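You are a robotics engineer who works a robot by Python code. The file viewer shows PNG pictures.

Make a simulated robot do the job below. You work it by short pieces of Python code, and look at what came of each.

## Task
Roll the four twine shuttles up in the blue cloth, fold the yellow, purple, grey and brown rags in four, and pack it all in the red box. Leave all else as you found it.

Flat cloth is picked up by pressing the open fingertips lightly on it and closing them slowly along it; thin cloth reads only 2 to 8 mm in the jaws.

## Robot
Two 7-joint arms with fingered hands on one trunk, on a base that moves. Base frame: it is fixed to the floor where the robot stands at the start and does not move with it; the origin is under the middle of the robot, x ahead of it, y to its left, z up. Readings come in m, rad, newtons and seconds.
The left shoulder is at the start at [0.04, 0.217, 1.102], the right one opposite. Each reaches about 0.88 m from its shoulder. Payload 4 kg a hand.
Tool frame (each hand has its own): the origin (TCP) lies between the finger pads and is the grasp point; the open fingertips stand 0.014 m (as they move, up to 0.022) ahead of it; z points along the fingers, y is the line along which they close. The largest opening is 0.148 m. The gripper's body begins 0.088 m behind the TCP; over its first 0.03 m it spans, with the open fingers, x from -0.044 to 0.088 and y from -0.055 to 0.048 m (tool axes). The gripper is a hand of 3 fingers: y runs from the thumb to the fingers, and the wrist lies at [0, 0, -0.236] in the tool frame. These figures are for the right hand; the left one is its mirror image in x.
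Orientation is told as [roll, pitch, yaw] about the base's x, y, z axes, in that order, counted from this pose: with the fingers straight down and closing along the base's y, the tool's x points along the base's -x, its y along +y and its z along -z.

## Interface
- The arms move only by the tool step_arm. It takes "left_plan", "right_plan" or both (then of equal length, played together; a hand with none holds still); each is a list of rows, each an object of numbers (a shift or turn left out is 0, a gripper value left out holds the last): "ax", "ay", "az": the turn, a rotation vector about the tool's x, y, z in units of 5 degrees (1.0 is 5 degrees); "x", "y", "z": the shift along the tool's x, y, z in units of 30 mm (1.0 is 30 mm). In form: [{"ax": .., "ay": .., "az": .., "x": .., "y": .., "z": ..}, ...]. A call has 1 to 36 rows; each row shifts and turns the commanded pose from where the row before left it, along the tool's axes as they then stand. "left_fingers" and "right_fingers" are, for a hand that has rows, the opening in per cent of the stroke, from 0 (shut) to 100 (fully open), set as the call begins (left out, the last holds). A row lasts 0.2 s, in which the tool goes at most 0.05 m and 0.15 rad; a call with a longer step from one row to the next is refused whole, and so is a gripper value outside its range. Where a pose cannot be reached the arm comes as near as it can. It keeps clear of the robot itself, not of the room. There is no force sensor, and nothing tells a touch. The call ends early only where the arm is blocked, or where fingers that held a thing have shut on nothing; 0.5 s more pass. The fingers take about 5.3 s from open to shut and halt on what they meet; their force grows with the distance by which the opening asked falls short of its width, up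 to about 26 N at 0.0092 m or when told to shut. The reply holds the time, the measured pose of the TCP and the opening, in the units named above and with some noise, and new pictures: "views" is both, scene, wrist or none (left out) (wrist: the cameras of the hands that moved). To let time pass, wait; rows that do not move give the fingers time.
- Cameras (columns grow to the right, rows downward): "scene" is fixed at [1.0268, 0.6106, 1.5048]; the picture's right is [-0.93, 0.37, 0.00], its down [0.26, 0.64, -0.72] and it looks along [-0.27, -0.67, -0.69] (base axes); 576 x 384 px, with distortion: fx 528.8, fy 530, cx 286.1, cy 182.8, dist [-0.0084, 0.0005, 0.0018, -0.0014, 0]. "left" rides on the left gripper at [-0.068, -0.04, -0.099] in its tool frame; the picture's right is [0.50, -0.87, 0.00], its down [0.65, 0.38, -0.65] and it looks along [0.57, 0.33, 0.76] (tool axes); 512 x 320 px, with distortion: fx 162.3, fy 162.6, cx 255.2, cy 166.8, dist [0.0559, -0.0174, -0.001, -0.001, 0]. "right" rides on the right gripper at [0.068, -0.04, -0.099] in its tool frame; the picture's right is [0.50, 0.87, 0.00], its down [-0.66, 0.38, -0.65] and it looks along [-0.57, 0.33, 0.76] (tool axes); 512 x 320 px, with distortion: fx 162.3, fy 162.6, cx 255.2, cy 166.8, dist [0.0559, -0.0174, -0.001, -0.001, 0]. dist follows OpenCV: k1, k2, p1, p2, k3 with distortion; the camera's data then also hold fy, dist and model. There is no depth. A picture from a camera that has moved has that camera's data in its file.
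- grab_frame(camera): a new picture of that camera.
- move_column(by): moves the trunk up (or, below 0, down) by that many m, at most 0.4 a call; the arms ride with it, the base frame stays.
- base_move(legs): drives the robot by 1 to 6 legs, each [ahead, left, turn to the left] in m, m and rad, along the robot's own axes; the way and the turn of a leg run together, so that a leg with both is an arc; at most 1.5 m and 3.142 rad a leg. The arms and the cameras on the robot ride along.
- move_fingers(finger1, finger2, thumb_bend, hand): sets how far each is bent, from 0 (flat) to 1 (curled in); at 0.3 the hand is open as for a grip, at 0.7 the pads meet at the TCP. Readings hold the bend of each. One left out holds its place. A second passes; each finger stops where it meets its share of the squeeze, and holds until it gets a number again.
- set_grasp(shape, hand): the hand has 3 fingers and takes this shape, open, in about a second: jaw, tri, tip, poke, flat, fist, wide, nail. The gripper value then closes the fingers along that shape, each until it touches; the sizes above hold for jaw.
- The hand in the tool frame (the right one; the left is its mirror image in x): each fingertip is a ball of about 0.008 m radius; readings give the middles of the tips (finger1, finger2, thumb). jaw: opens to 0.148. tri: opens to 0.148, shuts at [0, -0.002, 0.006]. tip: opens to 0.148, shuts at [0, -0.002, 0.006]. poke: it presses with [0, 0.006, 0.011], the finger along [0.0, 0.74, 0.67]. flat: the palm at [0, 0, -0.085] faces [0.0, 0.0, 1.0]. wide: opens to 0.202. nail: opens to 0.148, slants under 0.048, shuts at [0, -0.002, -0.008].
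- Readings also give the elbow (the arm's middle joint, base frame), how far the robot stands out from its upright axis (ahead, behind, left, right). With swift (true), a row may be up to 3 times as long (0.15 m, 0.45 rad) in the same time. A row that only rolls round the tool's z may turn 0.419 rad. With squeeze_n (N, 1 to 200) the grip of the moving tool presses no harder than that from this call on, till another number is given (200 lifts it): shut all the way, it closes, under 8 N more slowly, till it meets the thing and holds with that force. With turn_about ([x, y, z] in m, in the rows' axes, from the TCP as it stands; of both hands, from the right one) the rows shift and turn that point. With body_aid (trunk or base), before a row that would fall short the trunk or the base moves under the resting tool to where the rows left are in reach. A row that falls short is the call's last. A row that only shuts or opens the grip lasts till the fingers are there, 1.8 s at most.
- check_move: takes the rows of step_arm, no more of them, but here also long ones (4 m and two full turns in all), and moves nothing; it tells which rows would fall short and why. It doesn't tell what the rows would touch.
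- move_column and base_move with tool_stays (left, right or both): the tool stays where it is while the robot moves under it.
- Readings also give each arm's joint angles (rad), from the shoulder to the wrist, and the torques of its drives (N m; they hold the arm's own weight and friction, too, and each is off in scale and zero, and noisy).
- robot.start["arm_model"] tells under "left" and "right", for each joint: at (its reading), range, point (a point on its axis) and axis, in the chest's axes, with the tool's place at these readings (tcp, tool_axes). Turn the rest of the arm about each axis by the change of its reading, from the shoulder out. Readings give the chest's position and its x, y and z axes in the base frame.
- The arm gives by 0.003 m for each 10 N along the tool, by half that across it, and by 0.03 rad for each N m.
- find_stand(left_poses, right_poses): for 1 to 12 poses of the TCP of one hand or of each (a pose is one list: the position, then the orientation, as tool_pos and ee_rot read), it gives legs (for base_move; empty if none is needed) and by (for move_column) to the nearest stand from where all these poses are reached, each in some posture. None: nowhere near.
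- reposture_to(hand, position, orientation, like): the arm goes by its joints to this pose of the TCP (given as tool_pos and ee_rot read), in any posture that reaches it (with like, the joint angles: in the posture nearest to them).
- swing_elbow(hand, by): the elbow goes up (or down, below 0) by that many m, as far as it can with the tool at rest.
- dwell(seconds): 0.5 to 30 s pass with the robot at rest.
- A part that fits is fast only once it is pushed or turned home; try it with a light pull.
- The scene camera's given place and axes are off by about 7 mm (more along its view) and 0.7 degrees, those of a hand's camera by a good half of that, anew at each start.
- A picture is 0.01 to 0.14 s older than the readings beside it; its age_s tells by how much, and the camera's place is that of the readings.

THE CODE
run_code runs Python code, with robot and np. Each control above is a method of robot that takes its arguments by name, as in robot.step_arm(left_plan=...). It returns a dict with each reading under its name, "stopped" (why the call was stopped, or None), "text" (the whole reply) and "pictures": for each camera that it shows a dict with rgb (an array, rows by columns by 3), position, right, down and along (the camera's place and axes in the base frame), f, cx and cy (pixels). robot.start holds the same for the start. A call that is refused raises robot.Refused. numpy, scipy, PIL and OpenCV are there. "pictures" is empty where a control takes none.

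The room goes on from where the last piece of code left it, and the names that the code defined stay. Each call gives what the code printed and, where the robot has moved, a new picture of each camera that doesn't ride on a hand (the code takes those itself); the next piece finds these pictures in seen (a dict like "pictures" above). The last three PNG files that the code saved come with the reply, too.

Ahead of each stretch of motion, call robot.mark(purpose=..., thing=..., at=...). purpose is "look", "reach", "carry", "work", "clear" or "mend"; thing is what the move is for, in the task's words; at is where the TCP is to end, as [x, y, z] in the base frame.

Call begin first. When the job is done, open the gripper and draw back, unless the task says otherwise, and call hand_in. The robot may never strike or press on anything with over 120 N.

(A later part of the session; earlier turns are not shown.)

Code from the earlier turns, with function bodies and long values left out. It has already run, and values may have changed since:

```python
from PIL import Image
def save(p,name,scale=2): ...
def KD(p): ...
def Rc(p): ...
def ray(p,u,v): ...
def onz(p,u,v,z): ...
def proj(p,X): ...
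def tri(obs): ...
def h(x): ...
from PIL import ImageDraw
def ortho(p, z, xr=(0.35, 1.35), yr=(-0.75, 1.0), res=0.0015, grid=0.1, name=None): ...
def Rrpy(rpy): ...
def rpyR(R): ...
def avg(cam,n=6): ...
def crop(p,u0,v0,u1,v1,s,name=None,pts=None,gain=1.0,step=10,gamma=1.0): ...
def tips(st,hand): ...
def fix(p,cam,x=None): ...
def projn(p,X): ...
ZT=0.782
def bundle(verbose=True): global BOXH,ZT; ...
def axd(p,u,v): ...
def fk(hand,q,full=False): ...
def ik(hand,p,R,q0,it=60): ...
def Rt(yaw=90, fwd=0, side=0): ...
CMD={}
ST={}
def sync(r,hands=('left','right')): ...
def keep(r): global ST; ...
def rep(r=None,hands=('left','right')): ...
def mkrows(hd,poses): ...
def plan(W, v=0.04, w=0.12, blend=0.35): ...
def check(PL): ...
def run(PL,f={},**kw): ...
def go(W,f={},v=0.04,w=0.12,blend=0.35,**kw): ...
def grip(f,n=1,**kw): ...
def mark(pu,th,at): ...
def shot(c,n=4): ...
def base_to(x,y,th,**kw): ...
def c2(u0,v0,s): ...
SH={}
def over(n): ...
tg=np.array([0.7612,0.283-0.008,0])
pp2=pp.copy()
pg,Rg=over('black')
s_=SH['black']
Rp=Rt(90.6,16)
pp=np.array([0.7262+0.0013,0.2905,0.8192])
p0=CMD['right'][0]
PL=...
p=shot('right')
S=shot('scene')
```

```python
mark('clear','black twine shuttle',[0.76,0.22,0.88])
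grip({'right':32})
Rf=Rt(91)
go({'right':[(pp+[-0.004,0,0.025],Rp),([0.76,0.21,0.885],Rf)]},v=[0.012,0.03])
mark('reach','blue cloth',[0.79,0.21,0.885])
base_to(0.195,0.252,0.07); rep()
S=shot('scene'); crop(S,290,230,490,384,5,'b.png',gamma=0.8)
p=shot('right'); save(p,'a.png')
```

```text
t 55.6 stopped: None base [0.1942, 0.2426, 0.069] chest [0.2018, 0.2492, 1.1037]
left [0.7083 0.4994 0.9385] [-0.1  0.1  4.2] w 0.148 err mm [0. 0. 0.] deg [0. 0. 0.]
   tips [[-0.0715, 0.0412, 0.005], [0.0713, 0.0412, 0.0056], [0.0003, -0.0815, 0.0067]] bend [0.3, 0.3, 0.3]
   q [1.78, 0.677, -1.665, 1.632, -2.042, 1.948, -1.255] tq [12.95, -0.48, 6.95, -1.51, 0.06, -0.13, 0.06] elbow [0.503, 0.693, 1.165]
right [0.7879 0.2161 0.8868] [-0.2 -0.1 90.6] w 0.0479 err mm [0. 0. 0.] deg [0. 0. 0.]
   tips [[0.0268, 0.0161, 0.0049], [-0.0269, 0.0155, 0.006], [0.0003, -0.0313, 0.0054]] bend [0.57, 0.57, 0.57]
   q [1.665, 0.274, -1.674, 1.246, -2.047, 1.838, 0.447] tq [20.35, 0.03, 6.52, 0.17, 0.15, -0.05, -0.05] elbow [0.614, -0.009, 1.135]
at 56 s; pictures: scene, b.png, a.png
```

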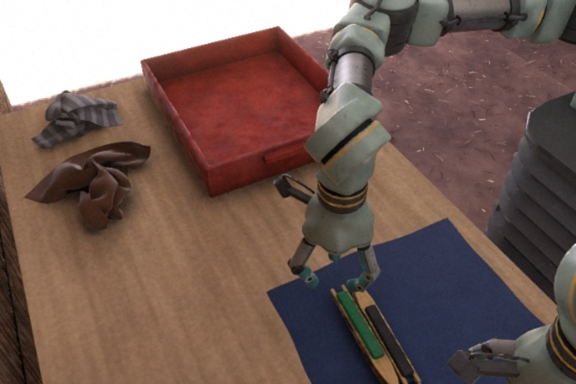

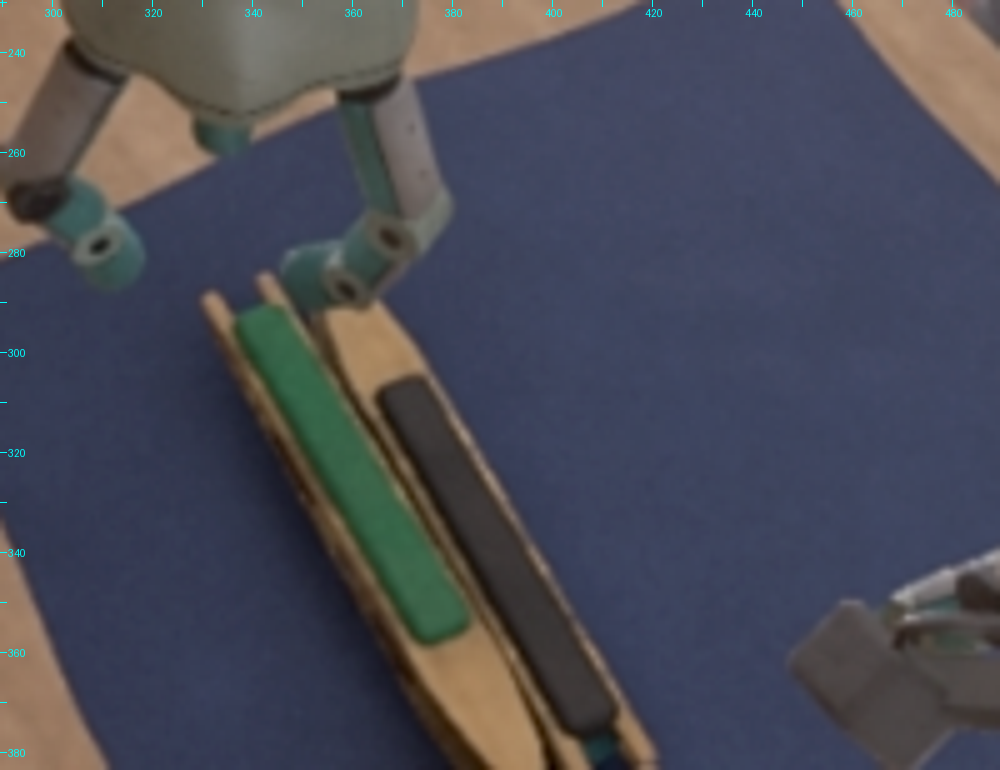

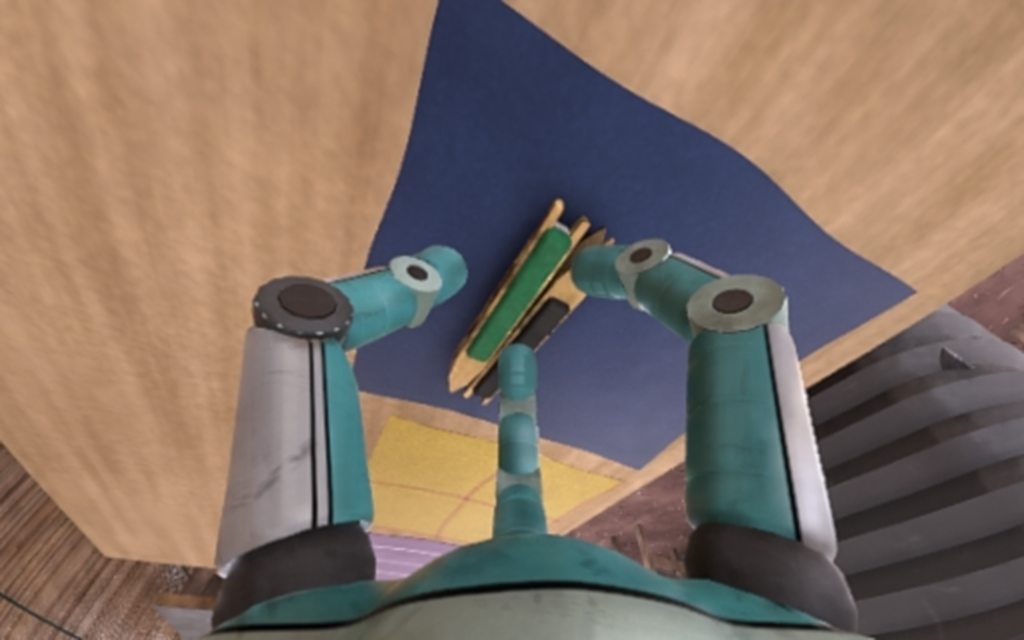

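```python
RL=Rt(97);RRr=Rt(91)
pl=np.array([0.832,0.383,ZT+0.06]); pr=np.array([0.846,0.183,ZT+0.06])
PL=plan({'left':[(pl+[-0.01,0.02,0.04],RL),(pl,RL)],'right':[(pr+[-0.01,0,0.025],RRr),(pr,RRr)]},v=0.03,w=0.14); check(PL)
PL2=plan({'left':[(pl+[-0.01,0.02,0.04],RL),(pl-[0,0,0.047],RL)],'right':[(pr+[-0.01,0,0.025],RRr),(pr-[0,0,0.047],RRr)]},v=0.03,w=0.14); check(PL2)
```

```text
14 rows: every row is in reach
left fingertips at the last pose, as now bent (base frame): [[0.782, 0.448, 0.834], [0.799, 0.307, 0.834], [0.913, 0.393, 0.834]]
right fingertips at the last pose, as now bent (base frame): [[0.831, 0.156, 0.834], [0.83, 0.21, 0.833], [0.877, 0.184, 0.833]]
15 rows: every row is in reach
left fingertips at the last pose, as now bent (base frame): [[0.782, 0.448, 0.787], [0.799, 0.307, 0.787], [0.913, 0.393, 0.787]]
right fingertips at the last pose, as now bent (base frame): [[0.831, 0.156, 0.787], [0.83, 0.21, 0.786], [0.877, 0.184, 0.786]]
at 56 s; pictures: scene
```

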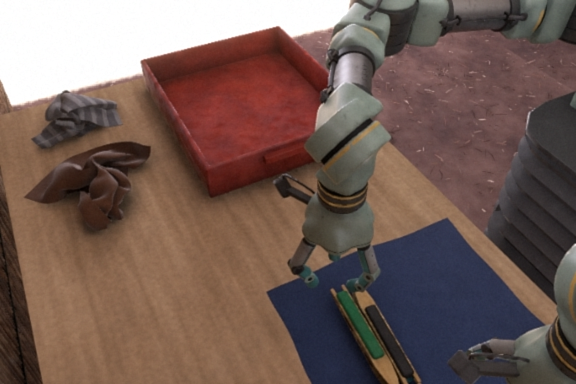

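```python
mark('reach','blue cloth',pr)
run(PL,{'left':30,'right':30}); rep()
def ov(p,z,xr,yr,res,name,hands=('left','right'),grid=0.05,gamma=1.0,pts=[]):
    q=dict(p); q['rgb']=(255*(p['rgb']/255.)**gamma).astype(np.uint8)
    im=ortho(q,z,xr,yr,res,grid); d=ImageDraw.Draw(im,'RGBA')
    for hd in hands:
        for X in tips(ST,hd):
            u=(yr[1]-X[1])/res;v=(xr[1]-X[0])/res;r=0.004/res; d.ellipse([u-r,v-r,u+r,v+r],outline=(255,0,0,255))
    for X in pts:
        u=(yr[1]-X[1])/res;v=(xr[1]-X[0])/res; d.line([(u-6,v),(u+6,v)],fill=(0,255,0,255)); d.line([(u,v-6),(u,v+6)],fill=(0,255,0,255))
    if name: im.save(name)
    return im
a=shot('left');b=shot('right')
ov(a,ZT+0.0015,(0.68,0.94),(0.08,0.52),0.0004,'a.png');ov(b,ZT+0.0015,(0.68,0.94),(0.08,0.52),0.0004,'b.png')
```

```text
t 59.8 stopped: None base [0.1942, 0.2426, 0.069] chest [0.2031, 0.2486, 1.1037]
left [0.8317 0.383  0.8402] [ 0.2  0.  97.2] w 0.0434 err mm [-0.3  0.   0.8] deg [-0.   0.2  0.2]
   tips [[-0.0254, 0.0149, 0.0053], [0.0255, 0.0156, 0.0069], [-0.0004, -0.0306, 0.0065]] bend [0.58, 0.58, 0.59]
   q [1.515, 0.157, -1.529, 0.852, -2.241, 1.892, 0.141] tq [17.12, -0.08, 5.92, -0.15, 0.03, 0.02, 0.02] elbow [0.583, 0.52, 1.085]
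right [0.847  0.1829 0.8391] [ 0.  -0.2 91.1] w 0.043 err mm [ 1.  -0.1 -0.3] deg [0.2 0.  0.1]
   tips [[0.0265, 0.0153, 0.0065], [-0.0252, 0.0151, 0.0065], [-0.0002, -0.0302, 0.0068]] bend [0.58, 0.58, 0.58]
   q [1.583, 0.206, -1.714, 0.892, -2.019, 1.761, 0.187] tq [22.42, 0.65, 5.52, 0.36, 0.12, 0.02, -0.04] elbow [0.618, 0.015, 1.105]
at 60 s; pictures: scene, a.png, b.png
```

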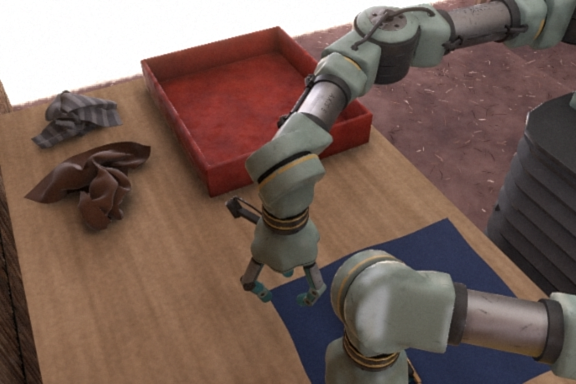

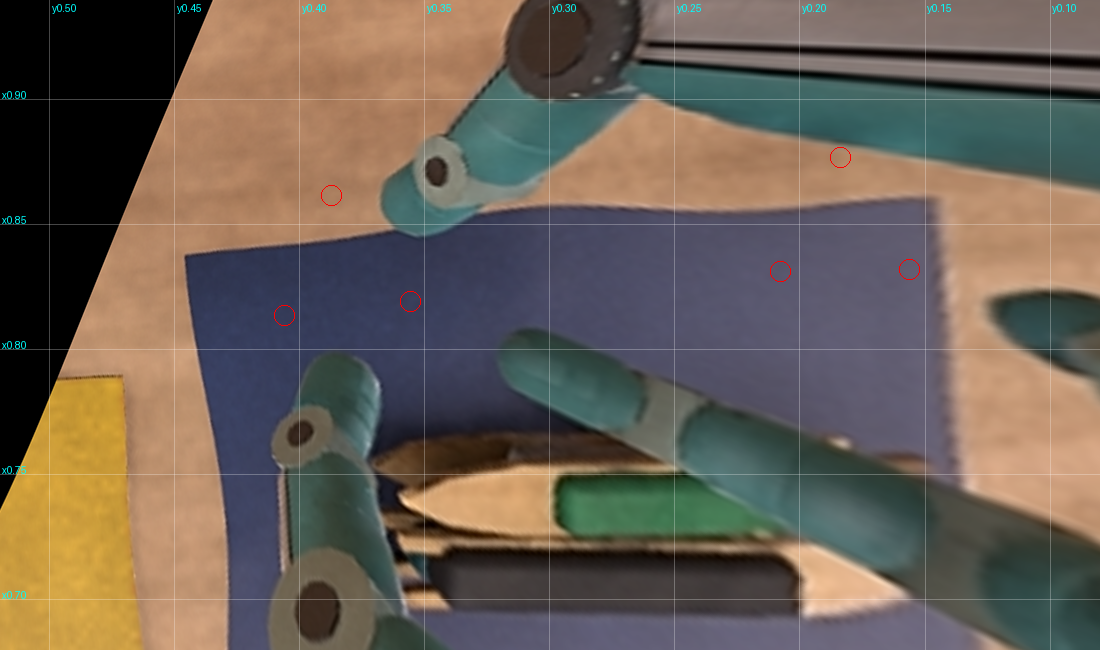

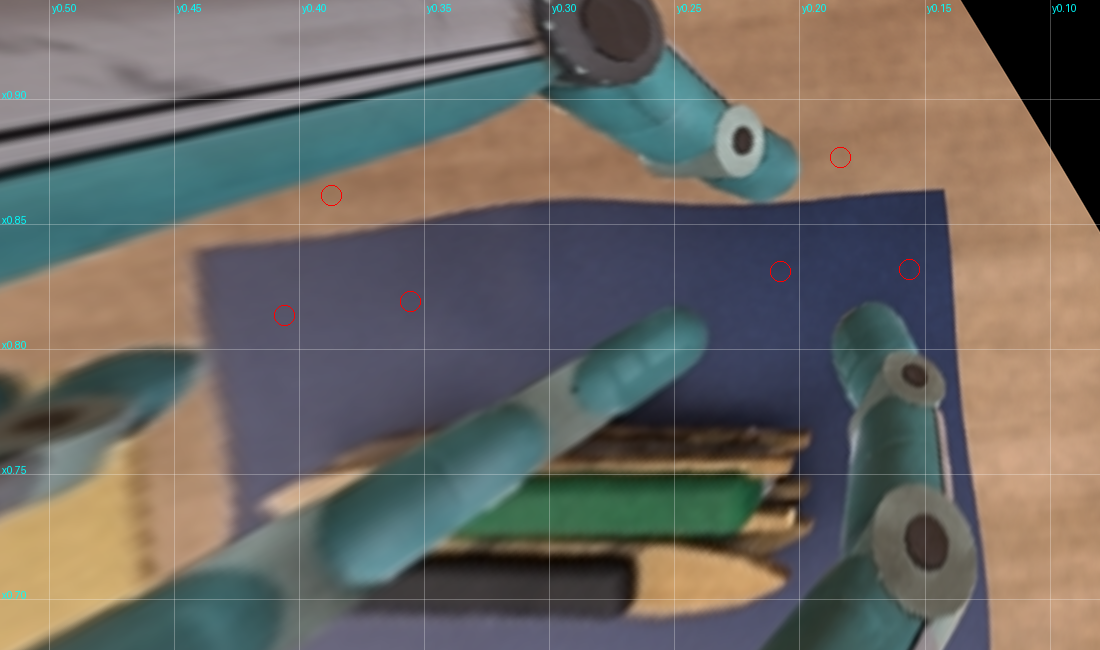

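```python
zl=ZT+0.0125-0.0008; zr=ZT+0.0125+0.0003
pl2=np.array([0.8295,0.383,zl]); pr2=np.array([0.8445,0.184,zr])
mark('reach','blue cloth',pr2)
go({'left':[(pl2+[0,0,0.008],RL),(pl2,RL)],'right':[(pr2+[0,0,0.008],RRr),(pr2,RRr)]},{'left':27,'right':27},v=[0.02,0.004]); rep()
mark('work','blue cloth',pr2)
grip({'left':0,'right':0},squeeze_n=15); rep()
a=shot('left');b=shot('right')
def pair(a,b,name,box=(150,60,370,260),s=3,gamma=0.7):
    A=crop(a,*box,s,gamma=gamma);B=crop(b,*box,s,gamma=gamma); im=Image.new('RGB',(A.width*2+10,A.height)); im.paste(A,(0,0)); im.paste(B,(A.width+10,0)); im.save(name)
pair(a,b,'a.png')
```

```text
t 61.1 stopped: None base [0.1942, 0.2426, 0.069] chest [0.2016, 0.2483, 1.1037]
left [0.8284 0.3822 0.7955] [ 0.2  0.  97.1] w 0.0403 err mm [-1.1 -0.8  4.4] deg [-0.   0.2  0.1]
   tips [[-0.0236, 0.0131, 0.0054], [0.024, 0.0126, 0.006], [-0.0006, -0.0274, 0.0056]] bend [0.6, 0.6, 0.59]
   q [1.422, 0.15, -1.48, 0.836, -2.307, 1.841, 0.155] tq [14.38, 0.12, 4.06, -0.1, 0.13, 0.02, 0.04] elbow [0.581, 0.517, 1.053]
right [0.8454 0.1834 0.7952] [-0.1 -0.1 91. ] w 0.0395 err mm [ 0.9 -0.6  3. ] deg [ 0.1 -0.1 -0. ]
   tips [[0.0237, 0.0131, 0.0047], [-0.0239, 0.0141, 0.0064], [-0.0009, -0.0279, 0.0058]] bend [0.6, 0.59, 0.6]
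   q [1.506, 0.192, -1.712, 0.86, -2.033, 1.686, 0.209] tq [19.13, -0.33, 4.55, 0.5, 0.28, -0.11, -0.03] elbow [0.617, 0.02, 1.077]
t 64.0 stopped: None base [0.1942, 0.2426, 0.069] chest [0.2017, 0.2483, 1.1036]
left [0.8292 0.3819 0.7954] [ 0.  -0.1 97. ] w 0.0056 err mm [-0.3 -1.1  4.3] deg [0.1 0.  0. ]
   tips [[-0.006, 0.0091, 0.005], [0.0114, 0.0072, 0.0002], [0.0006, -0.0037, 0.0051]] bend [0.69, 0.69, 0.7]
   q [1.422, 0.147, -1.482, 0.833, -2.309, 1.84, 0.154] tq [14.16, 0.51, 4.17, -0.27, -0.01, 0.01, 0.1] elbow [0.581, 0.516, 1.053]
right [0.8462 0.1839 0.7956] [-0.3 -0.2 91. ] w 0.0024 err mm [ 1.7 -0.1  3.4] deg [ 0.2 -0.3 -0. ]
   tips [[0.0086, 0.0085, 0.006], [-0.0055, 0.0032, 0.0002], [0.0003, -0.0058, 0.0065]] bend [0.68, 0.72, 0.7]
   q [1.506, 0.192, -1.71, 0.859, -2.033, 1.684, 0.209] tq [18.2, 0.44, 4.09, 0.84, 0.16, 0.17, 0.02] elbow [0.617, 0.02, 1.077]
at 66 s; pictures: scene, a.png
```

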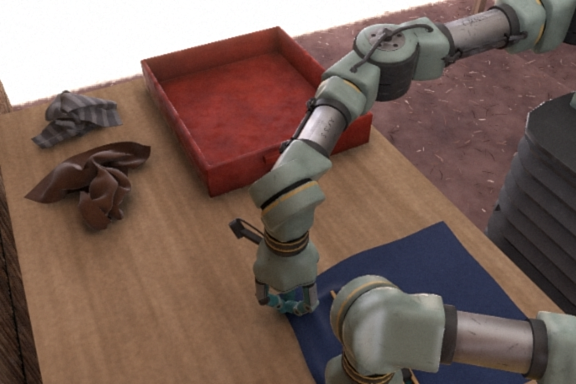

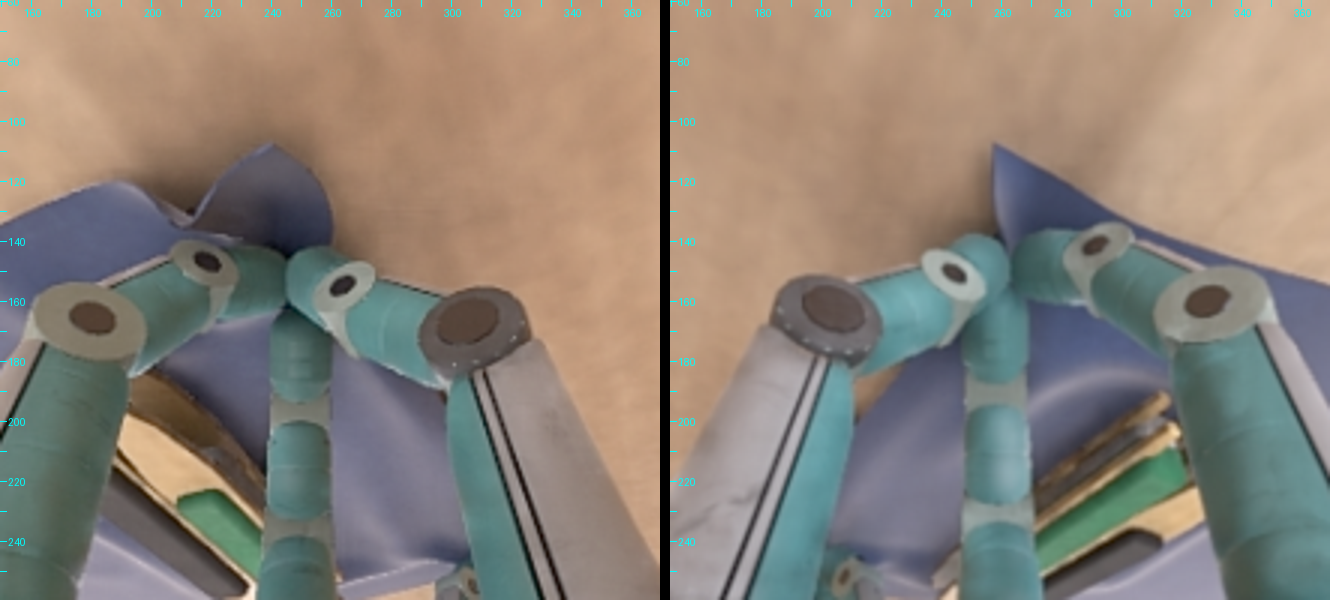

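```python
mark('work','blue cloth',pr2+[-0.02,0,0.04])
go({'left':[(pl2+[-0.003,0,0.015],RL),(pl2+[-0.018,0,0.04],RL)],'right':[(pr2+[-0.003,0,0.015],RRr),(pr2+[-0.02,0,0.04],RRr)]},v=[0.007,0.012]); rep()
a=shot('left');b=shot('right'); pair(a,b,'a.png',box=(130,40,390,280),s=3)
S=shot('scene'); crop(S,230,230,400,384,5,'b.png',gamma=0.7)
```

```text
t 68.2 stopped: None base [0.1942, 0.2426, 0.069] chest [0.2026, 0.2485, 1.1034]
left [0.8106 0.3829 0.8315] [ 0.1 -0.1 97.1] w 0.0056 err mm [-0.9 -0.1  0.4] deg [0.1 0.1 0.1]
   tips [[-0.006, 0.0091, 0.005], [0.0114, 0.0072, 0.0002], [0.0006, -0.0037, 0.0051]] bend [0.7, 0.69, 0.7]
   q [1.478, 0.225, -1.489, 1.03, -2.302, 1.915, 0.234] tq [17.14, 1.1, 5.78, -0.42, -0.15, 0.03, 0.06] elbow [0.578, 0.545, 1.073]
right [0.8248 0.1836 0.832 ] [-0.2 -0.2 91. ] w 0.0024 err mm [ 0.3 -0.4 -0.2] deg [ 0.2 -0.2 -0. ]
   tips [[0.0079, 0.009, 0.0057], [-0.0055, 0.0032, 0.0002], [0.0003, -0.0058, 0.0065]] bend [0.68, 0.72, 0.7]
   q [1.576, 0.269, -1.709, 1.065, -2.039, 1.738, 0.311] tq [22.04, 1.41, 6.22, 0.3, -0.04, 0.19, -0.04] elbow [0.616, -0.008, 1.102]
at 70 s; pictures: scene, a.png, b.png
```

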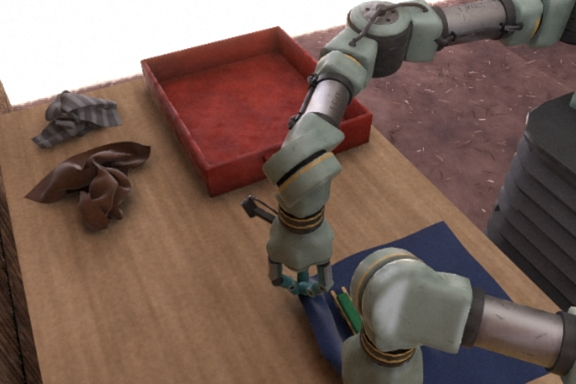

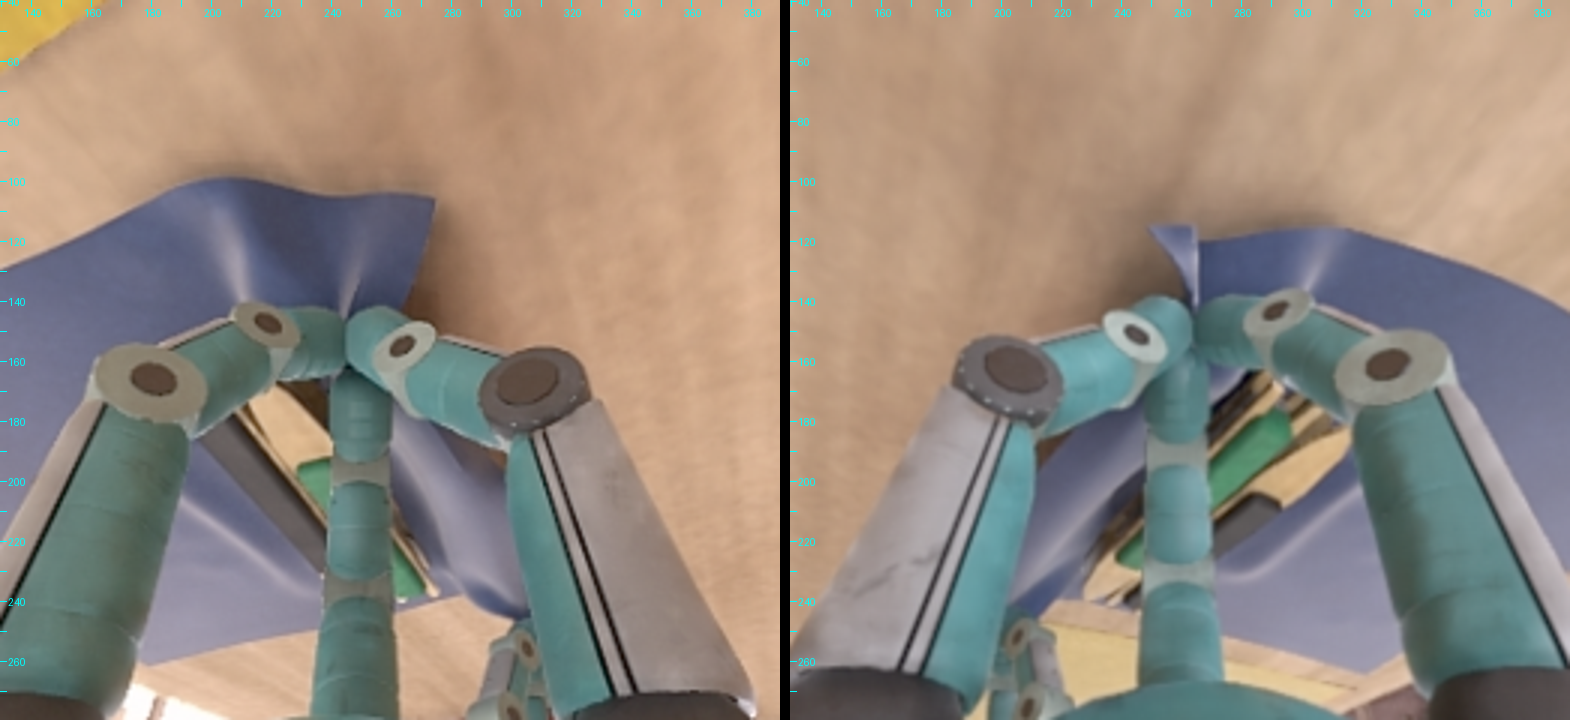

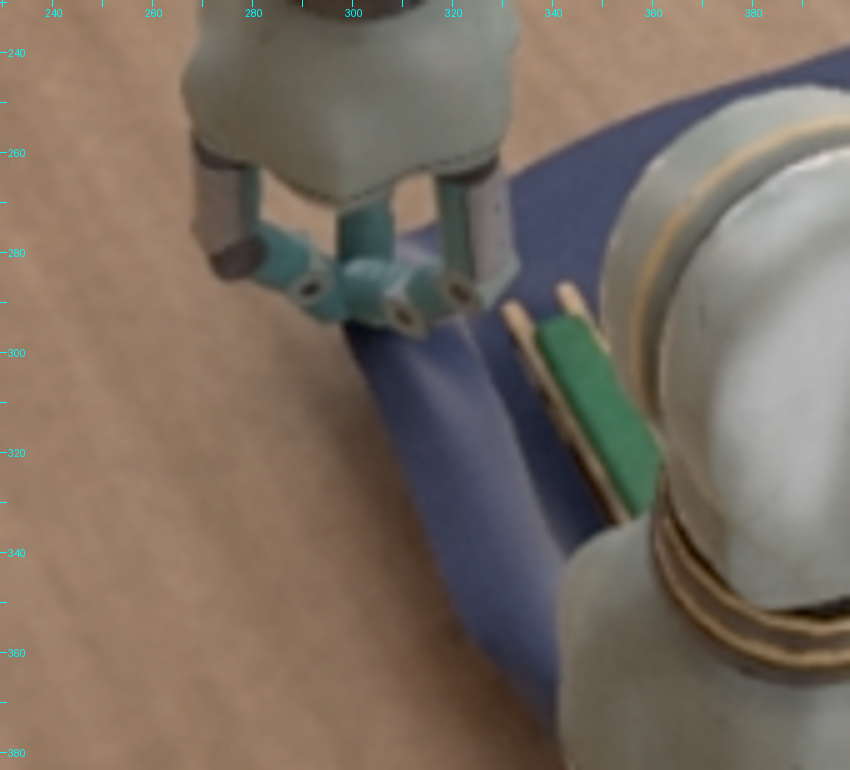

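```python
mark('work','blue cloth',[0.742,0.184,0.828])
PL=plan({'left':[([0.79,0.384,0.836],Rt(95,14)),([0.77,0.384,0.835],Rt(94,28)),([0.75,0.384,0.828],Rt(93,40))],'right':[([0.797,0.183,0.842],Rt(91,14)),([0.768,0.183,0.841],Rt(91,28)),([0.742,0.183,0.828],Rt(91,40))]},v=0.012,w=0.1); check(PL); run(PL); rep()
a=shot('left');b=shot('right'); pair(a,b,'a.png',box=(130,40,390,280),s=3)
S=shot('scene'); crop(S,270,230,470,384,5,'b.png',gamma=0.7)
```

```text
8 rows: every row is in reach
left fingertips at the last pose, as now bent (base frame): [[0.746, 0.389, 0.82], [0.745, 0.372, 0.824], [0.756, 0.384, 0.827]]
right fingertips at the last pose, as now bent (base frame): [[0.739, 0.175, 0.817], [0.739, 0.189, 0.825], [0.749, 0.183, 0.826]]
t 71.8 stopped: None base [0.1942, 0.2426, 0.069] chest [0.2018, 0.2487, 1.1043]
left [0.7485 0.3837 0.8285] [-40.1   1.8  92.2] w 0.0053 err mm [-1.5 -0.3  0.5] deg [ 0.2 -0.1 -0.1]
   tips [[-0.004, 0.0081, 0.0051], [0.0121, 0.0065, 0.0011], [0.0006, -0.0037, 0.0051]] bend [0.7, 0.69, 0.7]
   q [1.651, 0.485, -2.007, 2.054, -2.878, 1.473, 1.405] tq [13.56, 0.28, 6.15, -0.56, -0.27, 0.09, 0.21] elbow [0.546, 0.637, 1.119]
right [0.7426 0.1831 0.8277] [-40.2   0.6  90.7] w 0.0021 err mm [ 0.6  0.1 -0.3] deg [ 0.  -0.2 -0.1]
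   tips [[0.0063, 0.0101, 0.0052], [-0.0055, 0.0032, 0.0002], [-0.0001, -0.0039, 0.0058]] bend [0.68, 0.72, 0.7]
   q [1.742, 0.401, -2.136, 2.11, -2.871, 1.557, 1.574] tq [17.52, 0.46, 5.46, 0.43, -0.03, 0.36, 0.02] elbow [0.603, -0.06, 1.148]
at 75 s; pictures: scene, a.png, b.png
```

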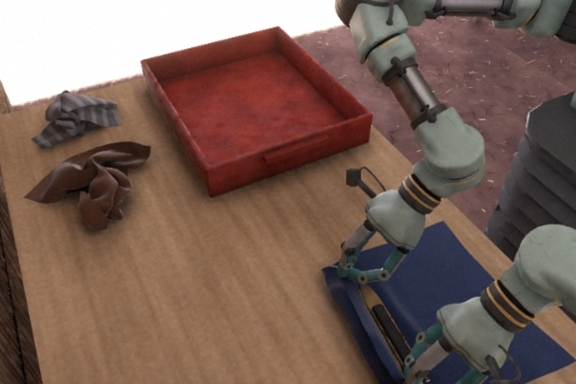

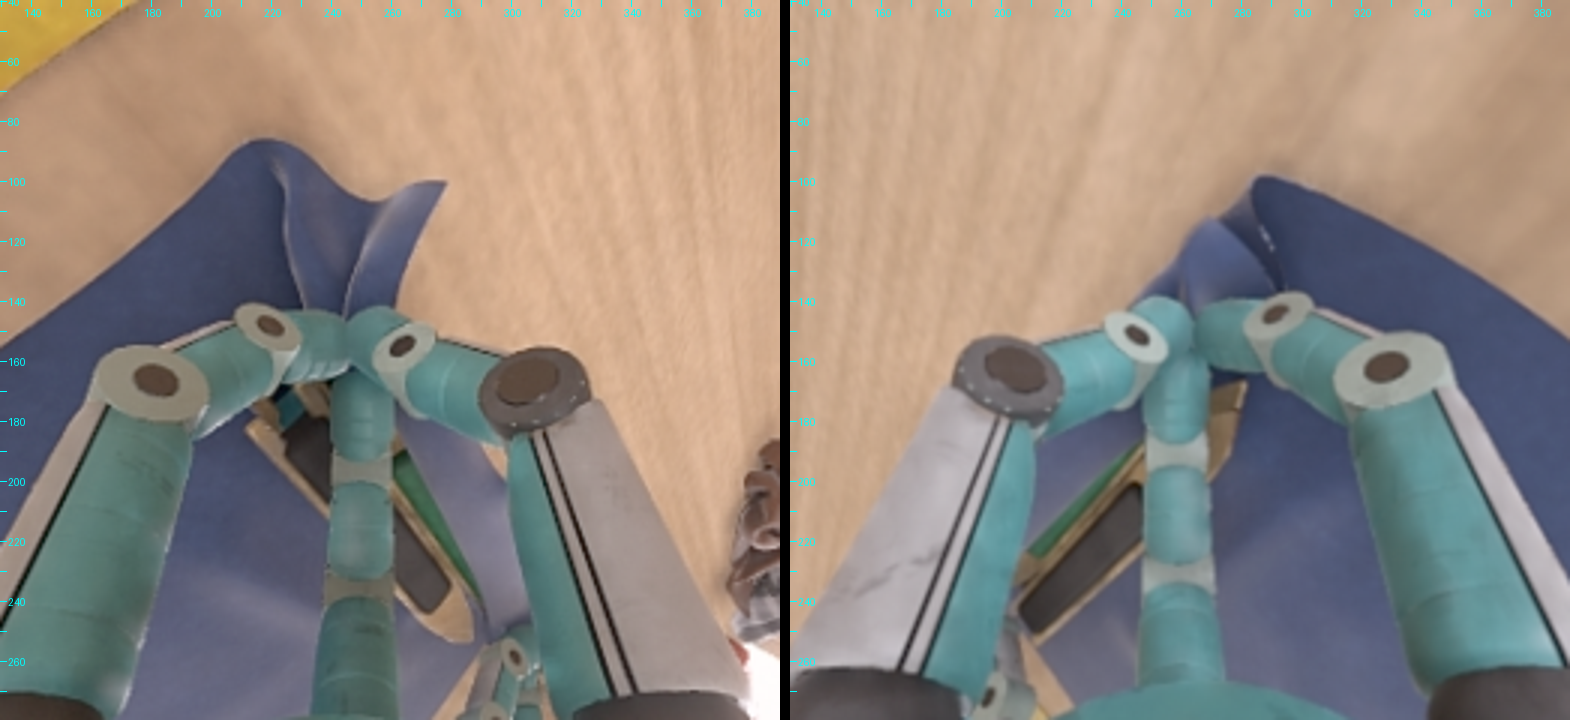

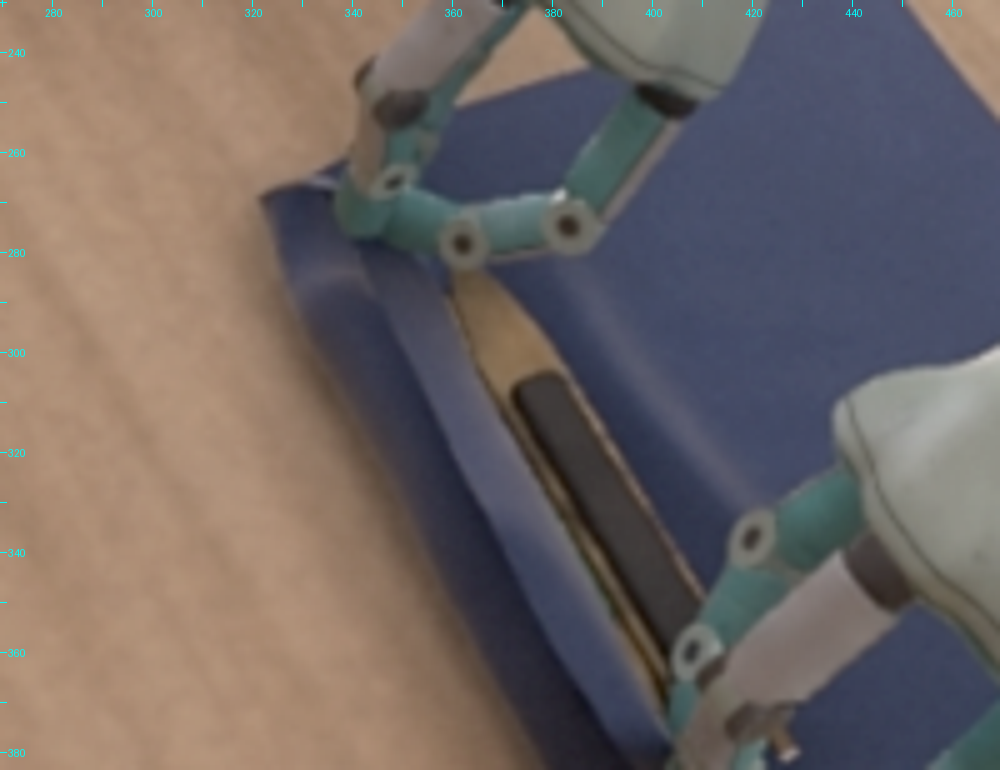

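```python
g=c2(270,230,5)
for n,xy,z in [('far outline',(440,580),0.785),('far outline',(440,580),0.795),('hem edge',(490,540),0.812),('hem edge',(490,540),0.82),('fold',(560,520),0.812),('black',(620,500),0.811),('end',(262,195),0.795)]: print(n,onz(S,*g(*xy),z))
ov(S,ZT+0.03,(0.66,0.86),(0.1,0.45),0.0003,'b.png',gamma=0.6)
pair(a,b,'a.png',box=(220,150,330,280),s=6,gamma=0.6)
```

```text
far outline [0.7755 0.2857 0.785 ]
far outline [0.7789 0.2902 0.795 ]
hem edge [0.7656 0.2923 0.812 ]
hem edge [0.7686 0.296  0.82  ]
fold [0.7439 0.2945 0.812 ]
black [0.7241 0.2951 0.811 ]
end [0.7683 0.1461 0.795 ]
at 75 s; pictures: b.png, a.png
```

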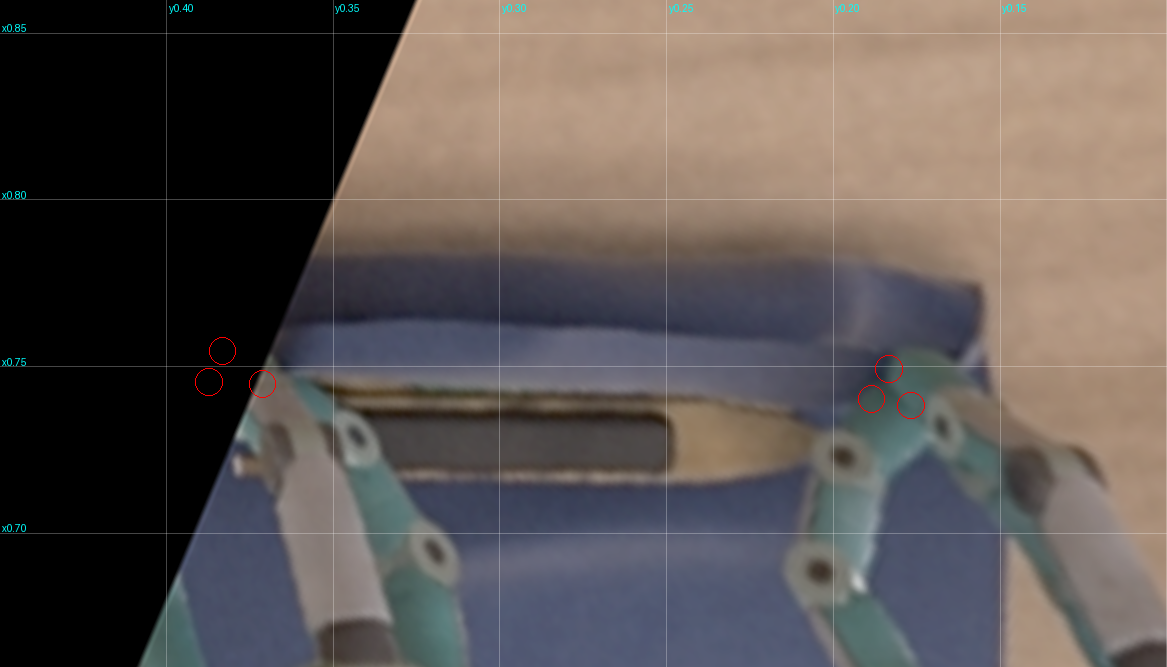

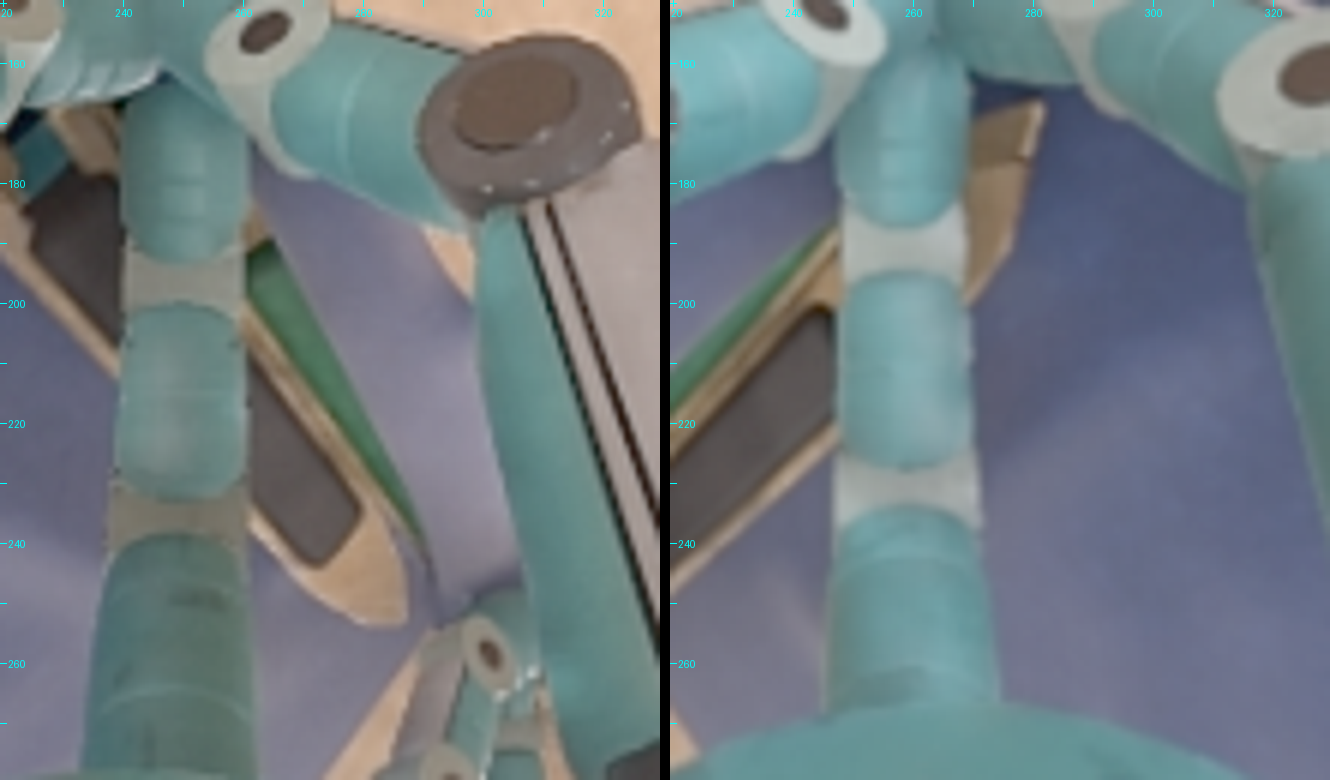

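```python
mark('work','blue cloth',[0.73,0.181,0.823])
go({'left':[([0.736,0.387,0.823],Rt(93,38))],'right':[([0.730,0.181,0.823],Rt(91,38))]},v=0.007)
mark('clear','blue cloth',[0.73,0.181,0.823])
grip({'left':27,'right':27}); rep()
a=shot('left');b=shot('right'); pair(a,b,'a.png',box=(130,40,390,280),s=3)
S=shot('scene'); crop(S,270,230,470,384,5,'b.png',gamma=0.7)
```

```text
t 78.8 stopped: None base [0.1942, 0.2426, 0.069] chest [0.202, 0.2487, 1.1042]
left [0.735  0.3865 0.8242] [-38.    1.8  92.7] w 0.0395 err mm [-1.  -0.5  1.2] deg [ 0.1 -0.   0.3]
   tips [[-0.024, 0.0137, 0.0058], [0.0243, 0.0146, 0.0053], [0.0008, -0.0277, 0.0059]] bend [0.59, 0.59, 0.59]
   q [1.649, 0.496, -2.004, 2.082, -2.85, 1.491, 1.401] tq [12.69, -0.36, 6.9, 0.08, -0.45, 0.0, 0.04] elbow [0.544, 0.64, 1.119]
right [0.7304 0.1816 0.8225] [-38.    0.6  90.8] w 0.0413 err mm [ 0.4  0.6 -0.5] deg [-0.  0.  0.]
   tips [[0.024, 0.0145, 0.0064], [-0.0252, 0.0145, 0.0064], [-0.0003, -0.0284, 0.006]] bend [0.59, 0.59, 0.59]
   q [1.737, 0.408, -2.128, 2.131, -2.843, 1.56, 1.567] tq [17.01, -0.3, 6.14, 0.95, -0.44, 0.11, 0.0] elbow [0.603, -0.062, 1.146]
at 83 s; pictures: scene, a.png, b.png
```

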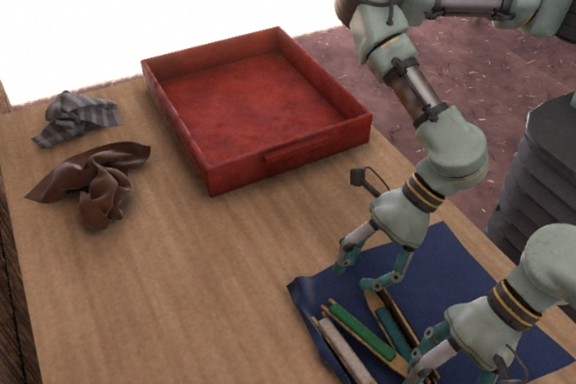

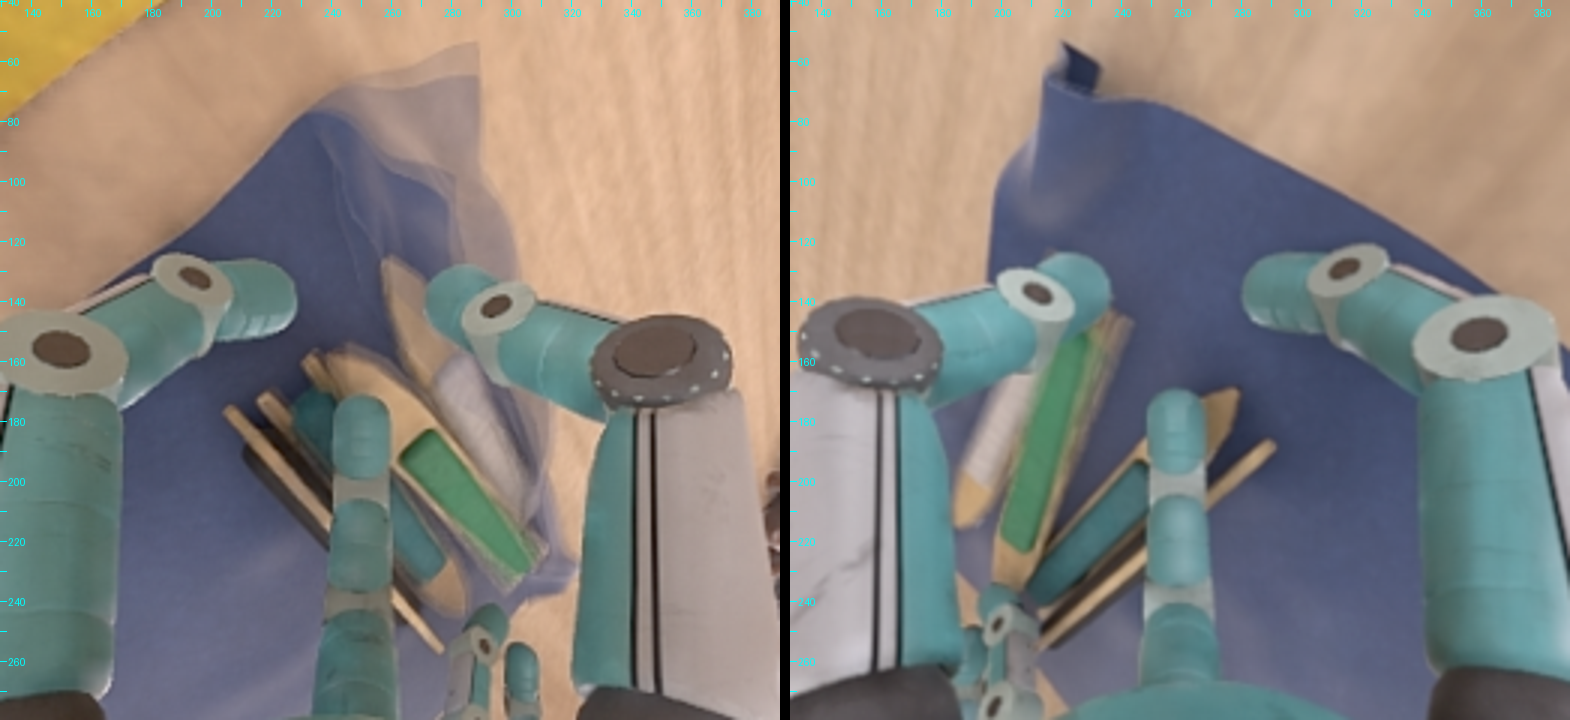

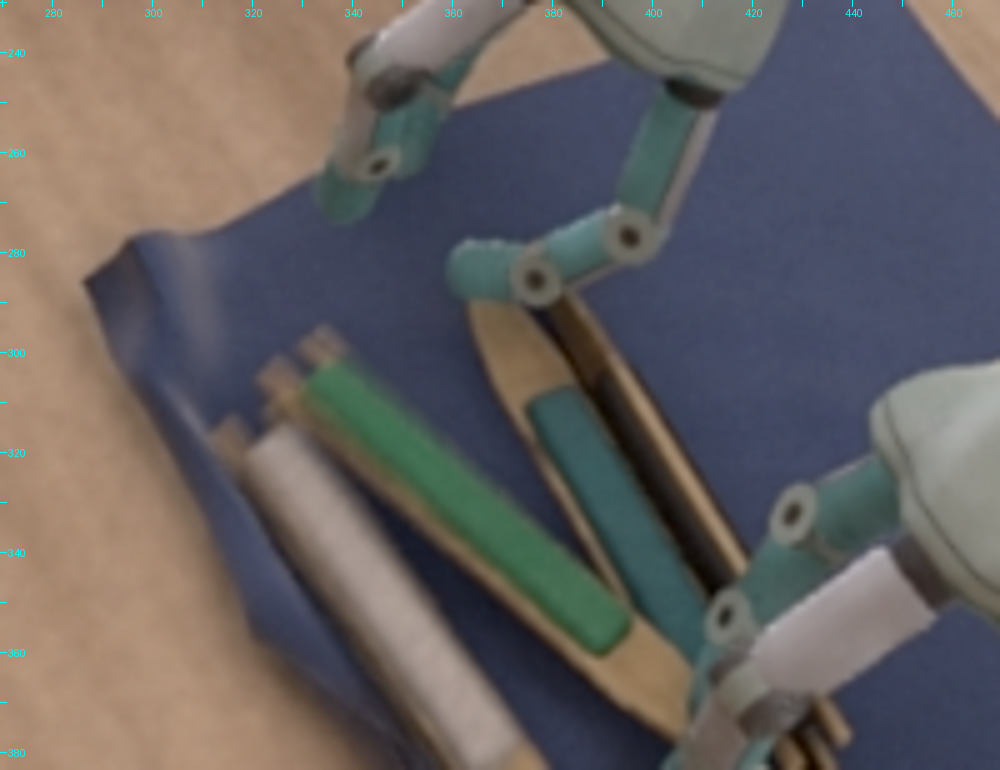

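```python
keep(robot.dwell(seconds=1.5))
S=shot('scene',1); S2=shot('scene',1)
print(np.abs(S['rgb'].astype(int)-S2['rgb']).mean())
a=shot('left',1);b=shot('right',1); pair(a,b,'a.png',box=(130,40,390,280),s=3)
crop(S2,270,230,470,384,5,'b.png',gamma=0.7)
```

```text
1.385962215470679
at 84 s; pictures: scene, a.png, b.png
```

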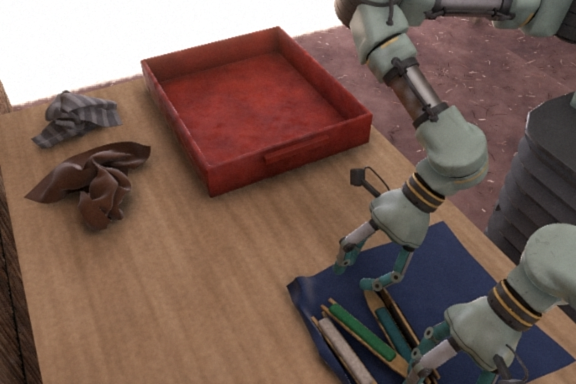

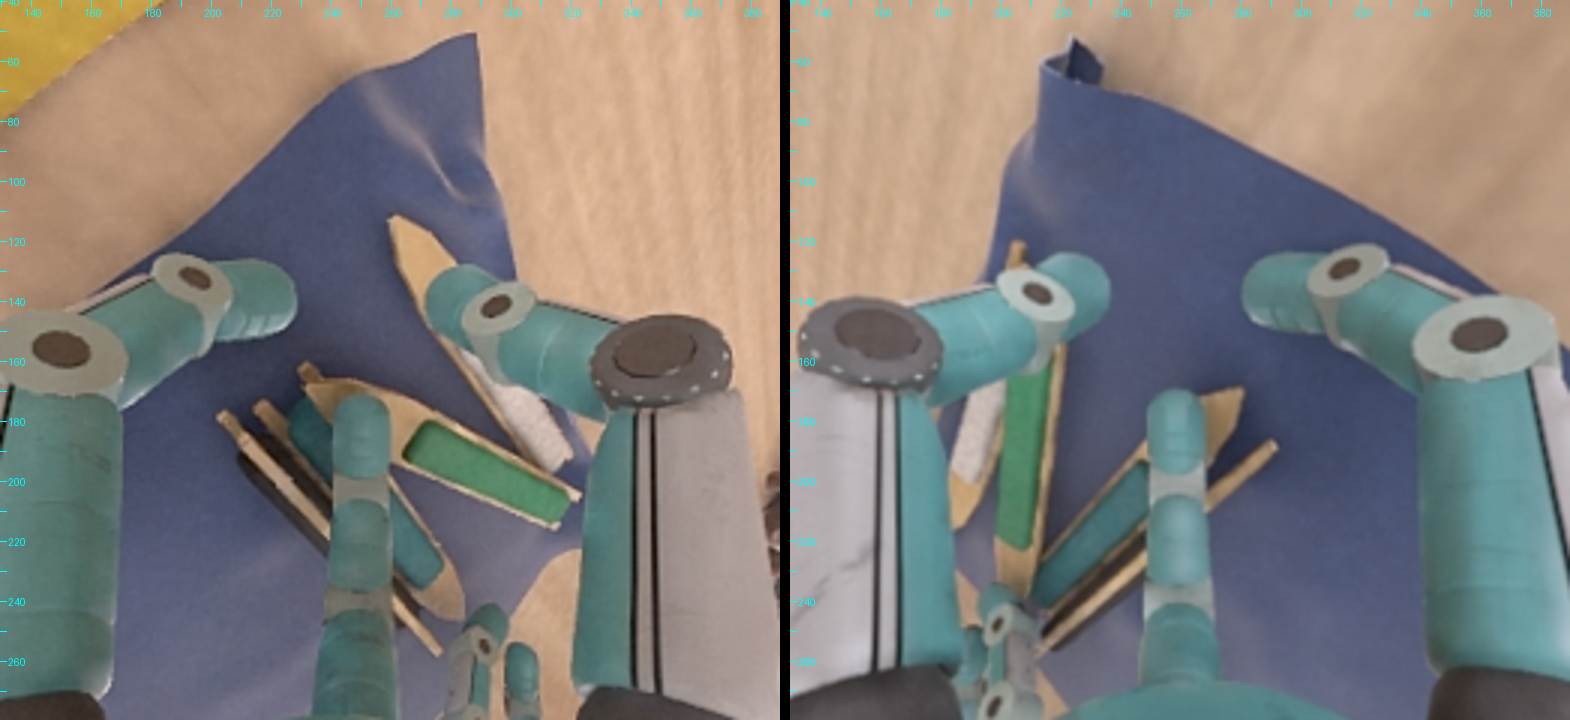

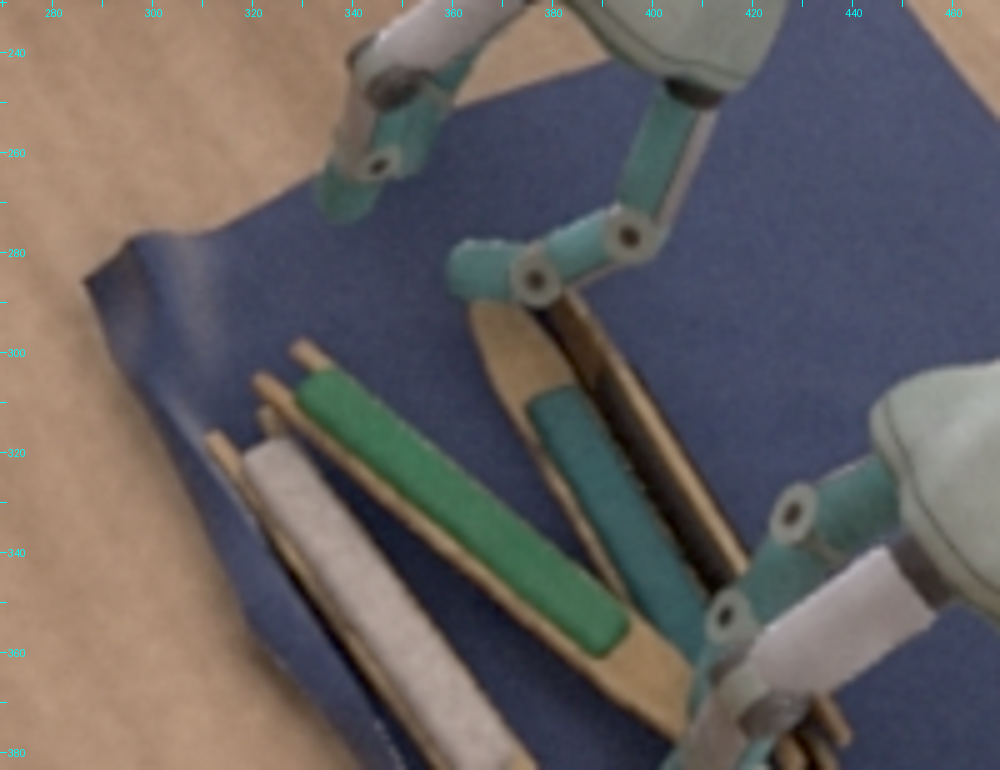

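```python
mark('mend','twine shuttles',[0.76,0.24,0.90])
pL=CMD['left'][0];pR=CMD['right'][0]
go({'left':[(pL+[-0.005,0,0.035],None),([0.76,0.49,0.92],Rt(94,5))],'right':[(pR+[-0.005,0,0.035],None),([0.75,0.235,0.90],Rt(85,0))]},{'left':30,'right':36},v=[0.015,0.03]); rep()
a=shot('left');b=shot('right');S=shot('scene')
ov(a,ZT+0.009,(0.6,0.92),(0.08,0.52),0.0004,'a.png',hands=[],gamma=0.7);ov(b,ZT+0.009,(0.6,0.92),(0.08,0.52),0.0004,'b.png',hands=[],gamma=0.7);ov(S,ZT+0.009,(0.6,0.92),(0.08,0.52),0.0004,'c.png',hands=[],gamma=0.7)
```

```text
t 86.8 stopped: None base [0.1942, 0.2426, 0.069] chest [0.2026, 0.2494, 1.1036]
left [0.7596 0.4898 0.9208] [-5.   0.5 93.9] w 0.0441 err mm [-0.4 -0.2  0.8] deg [-0.2 -0.  -0.1]
   tips [[-0.0262, 0.0149, 0.0058], [0.0261, 0.0149, 0.006], [0.0002, -0.0303, 0.0066]] bend [0.58, 0.58, 0.58]
   q [1.892, 0.572, -1.939, 1.499, -1.827, 1.602, 0.387] tq [14.06, -0.75, 6.94, -1.39, -0.08, -0.07, 0.15] elbow [0.517, 0.663, 1.196]
right [0.7504 0.2365 0.8996] [-0.2  0.  85.1] w 0.0532 err mm [ 0.4  1.5 -0.4] deg [-0.  -0.2  0.1]
   tips [[0.0301, 0.0163, 0.0062], [-0.0298, 0.017, 0.0064], [0.0005, -0.035, 0.0053]] bend [0.56, 0.56, 0.56]
   q [1.815, 0.257, -1.873, 1.408, -1.796, 1.648, 0.752] tq [20.46, 1.43, 6.43, -0.18, 0.04, 0.0, -0.05] elbow [0.608, -0.005, 1.183]
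at 87 s; pictures: scene, a.png, b.png, c.png
```

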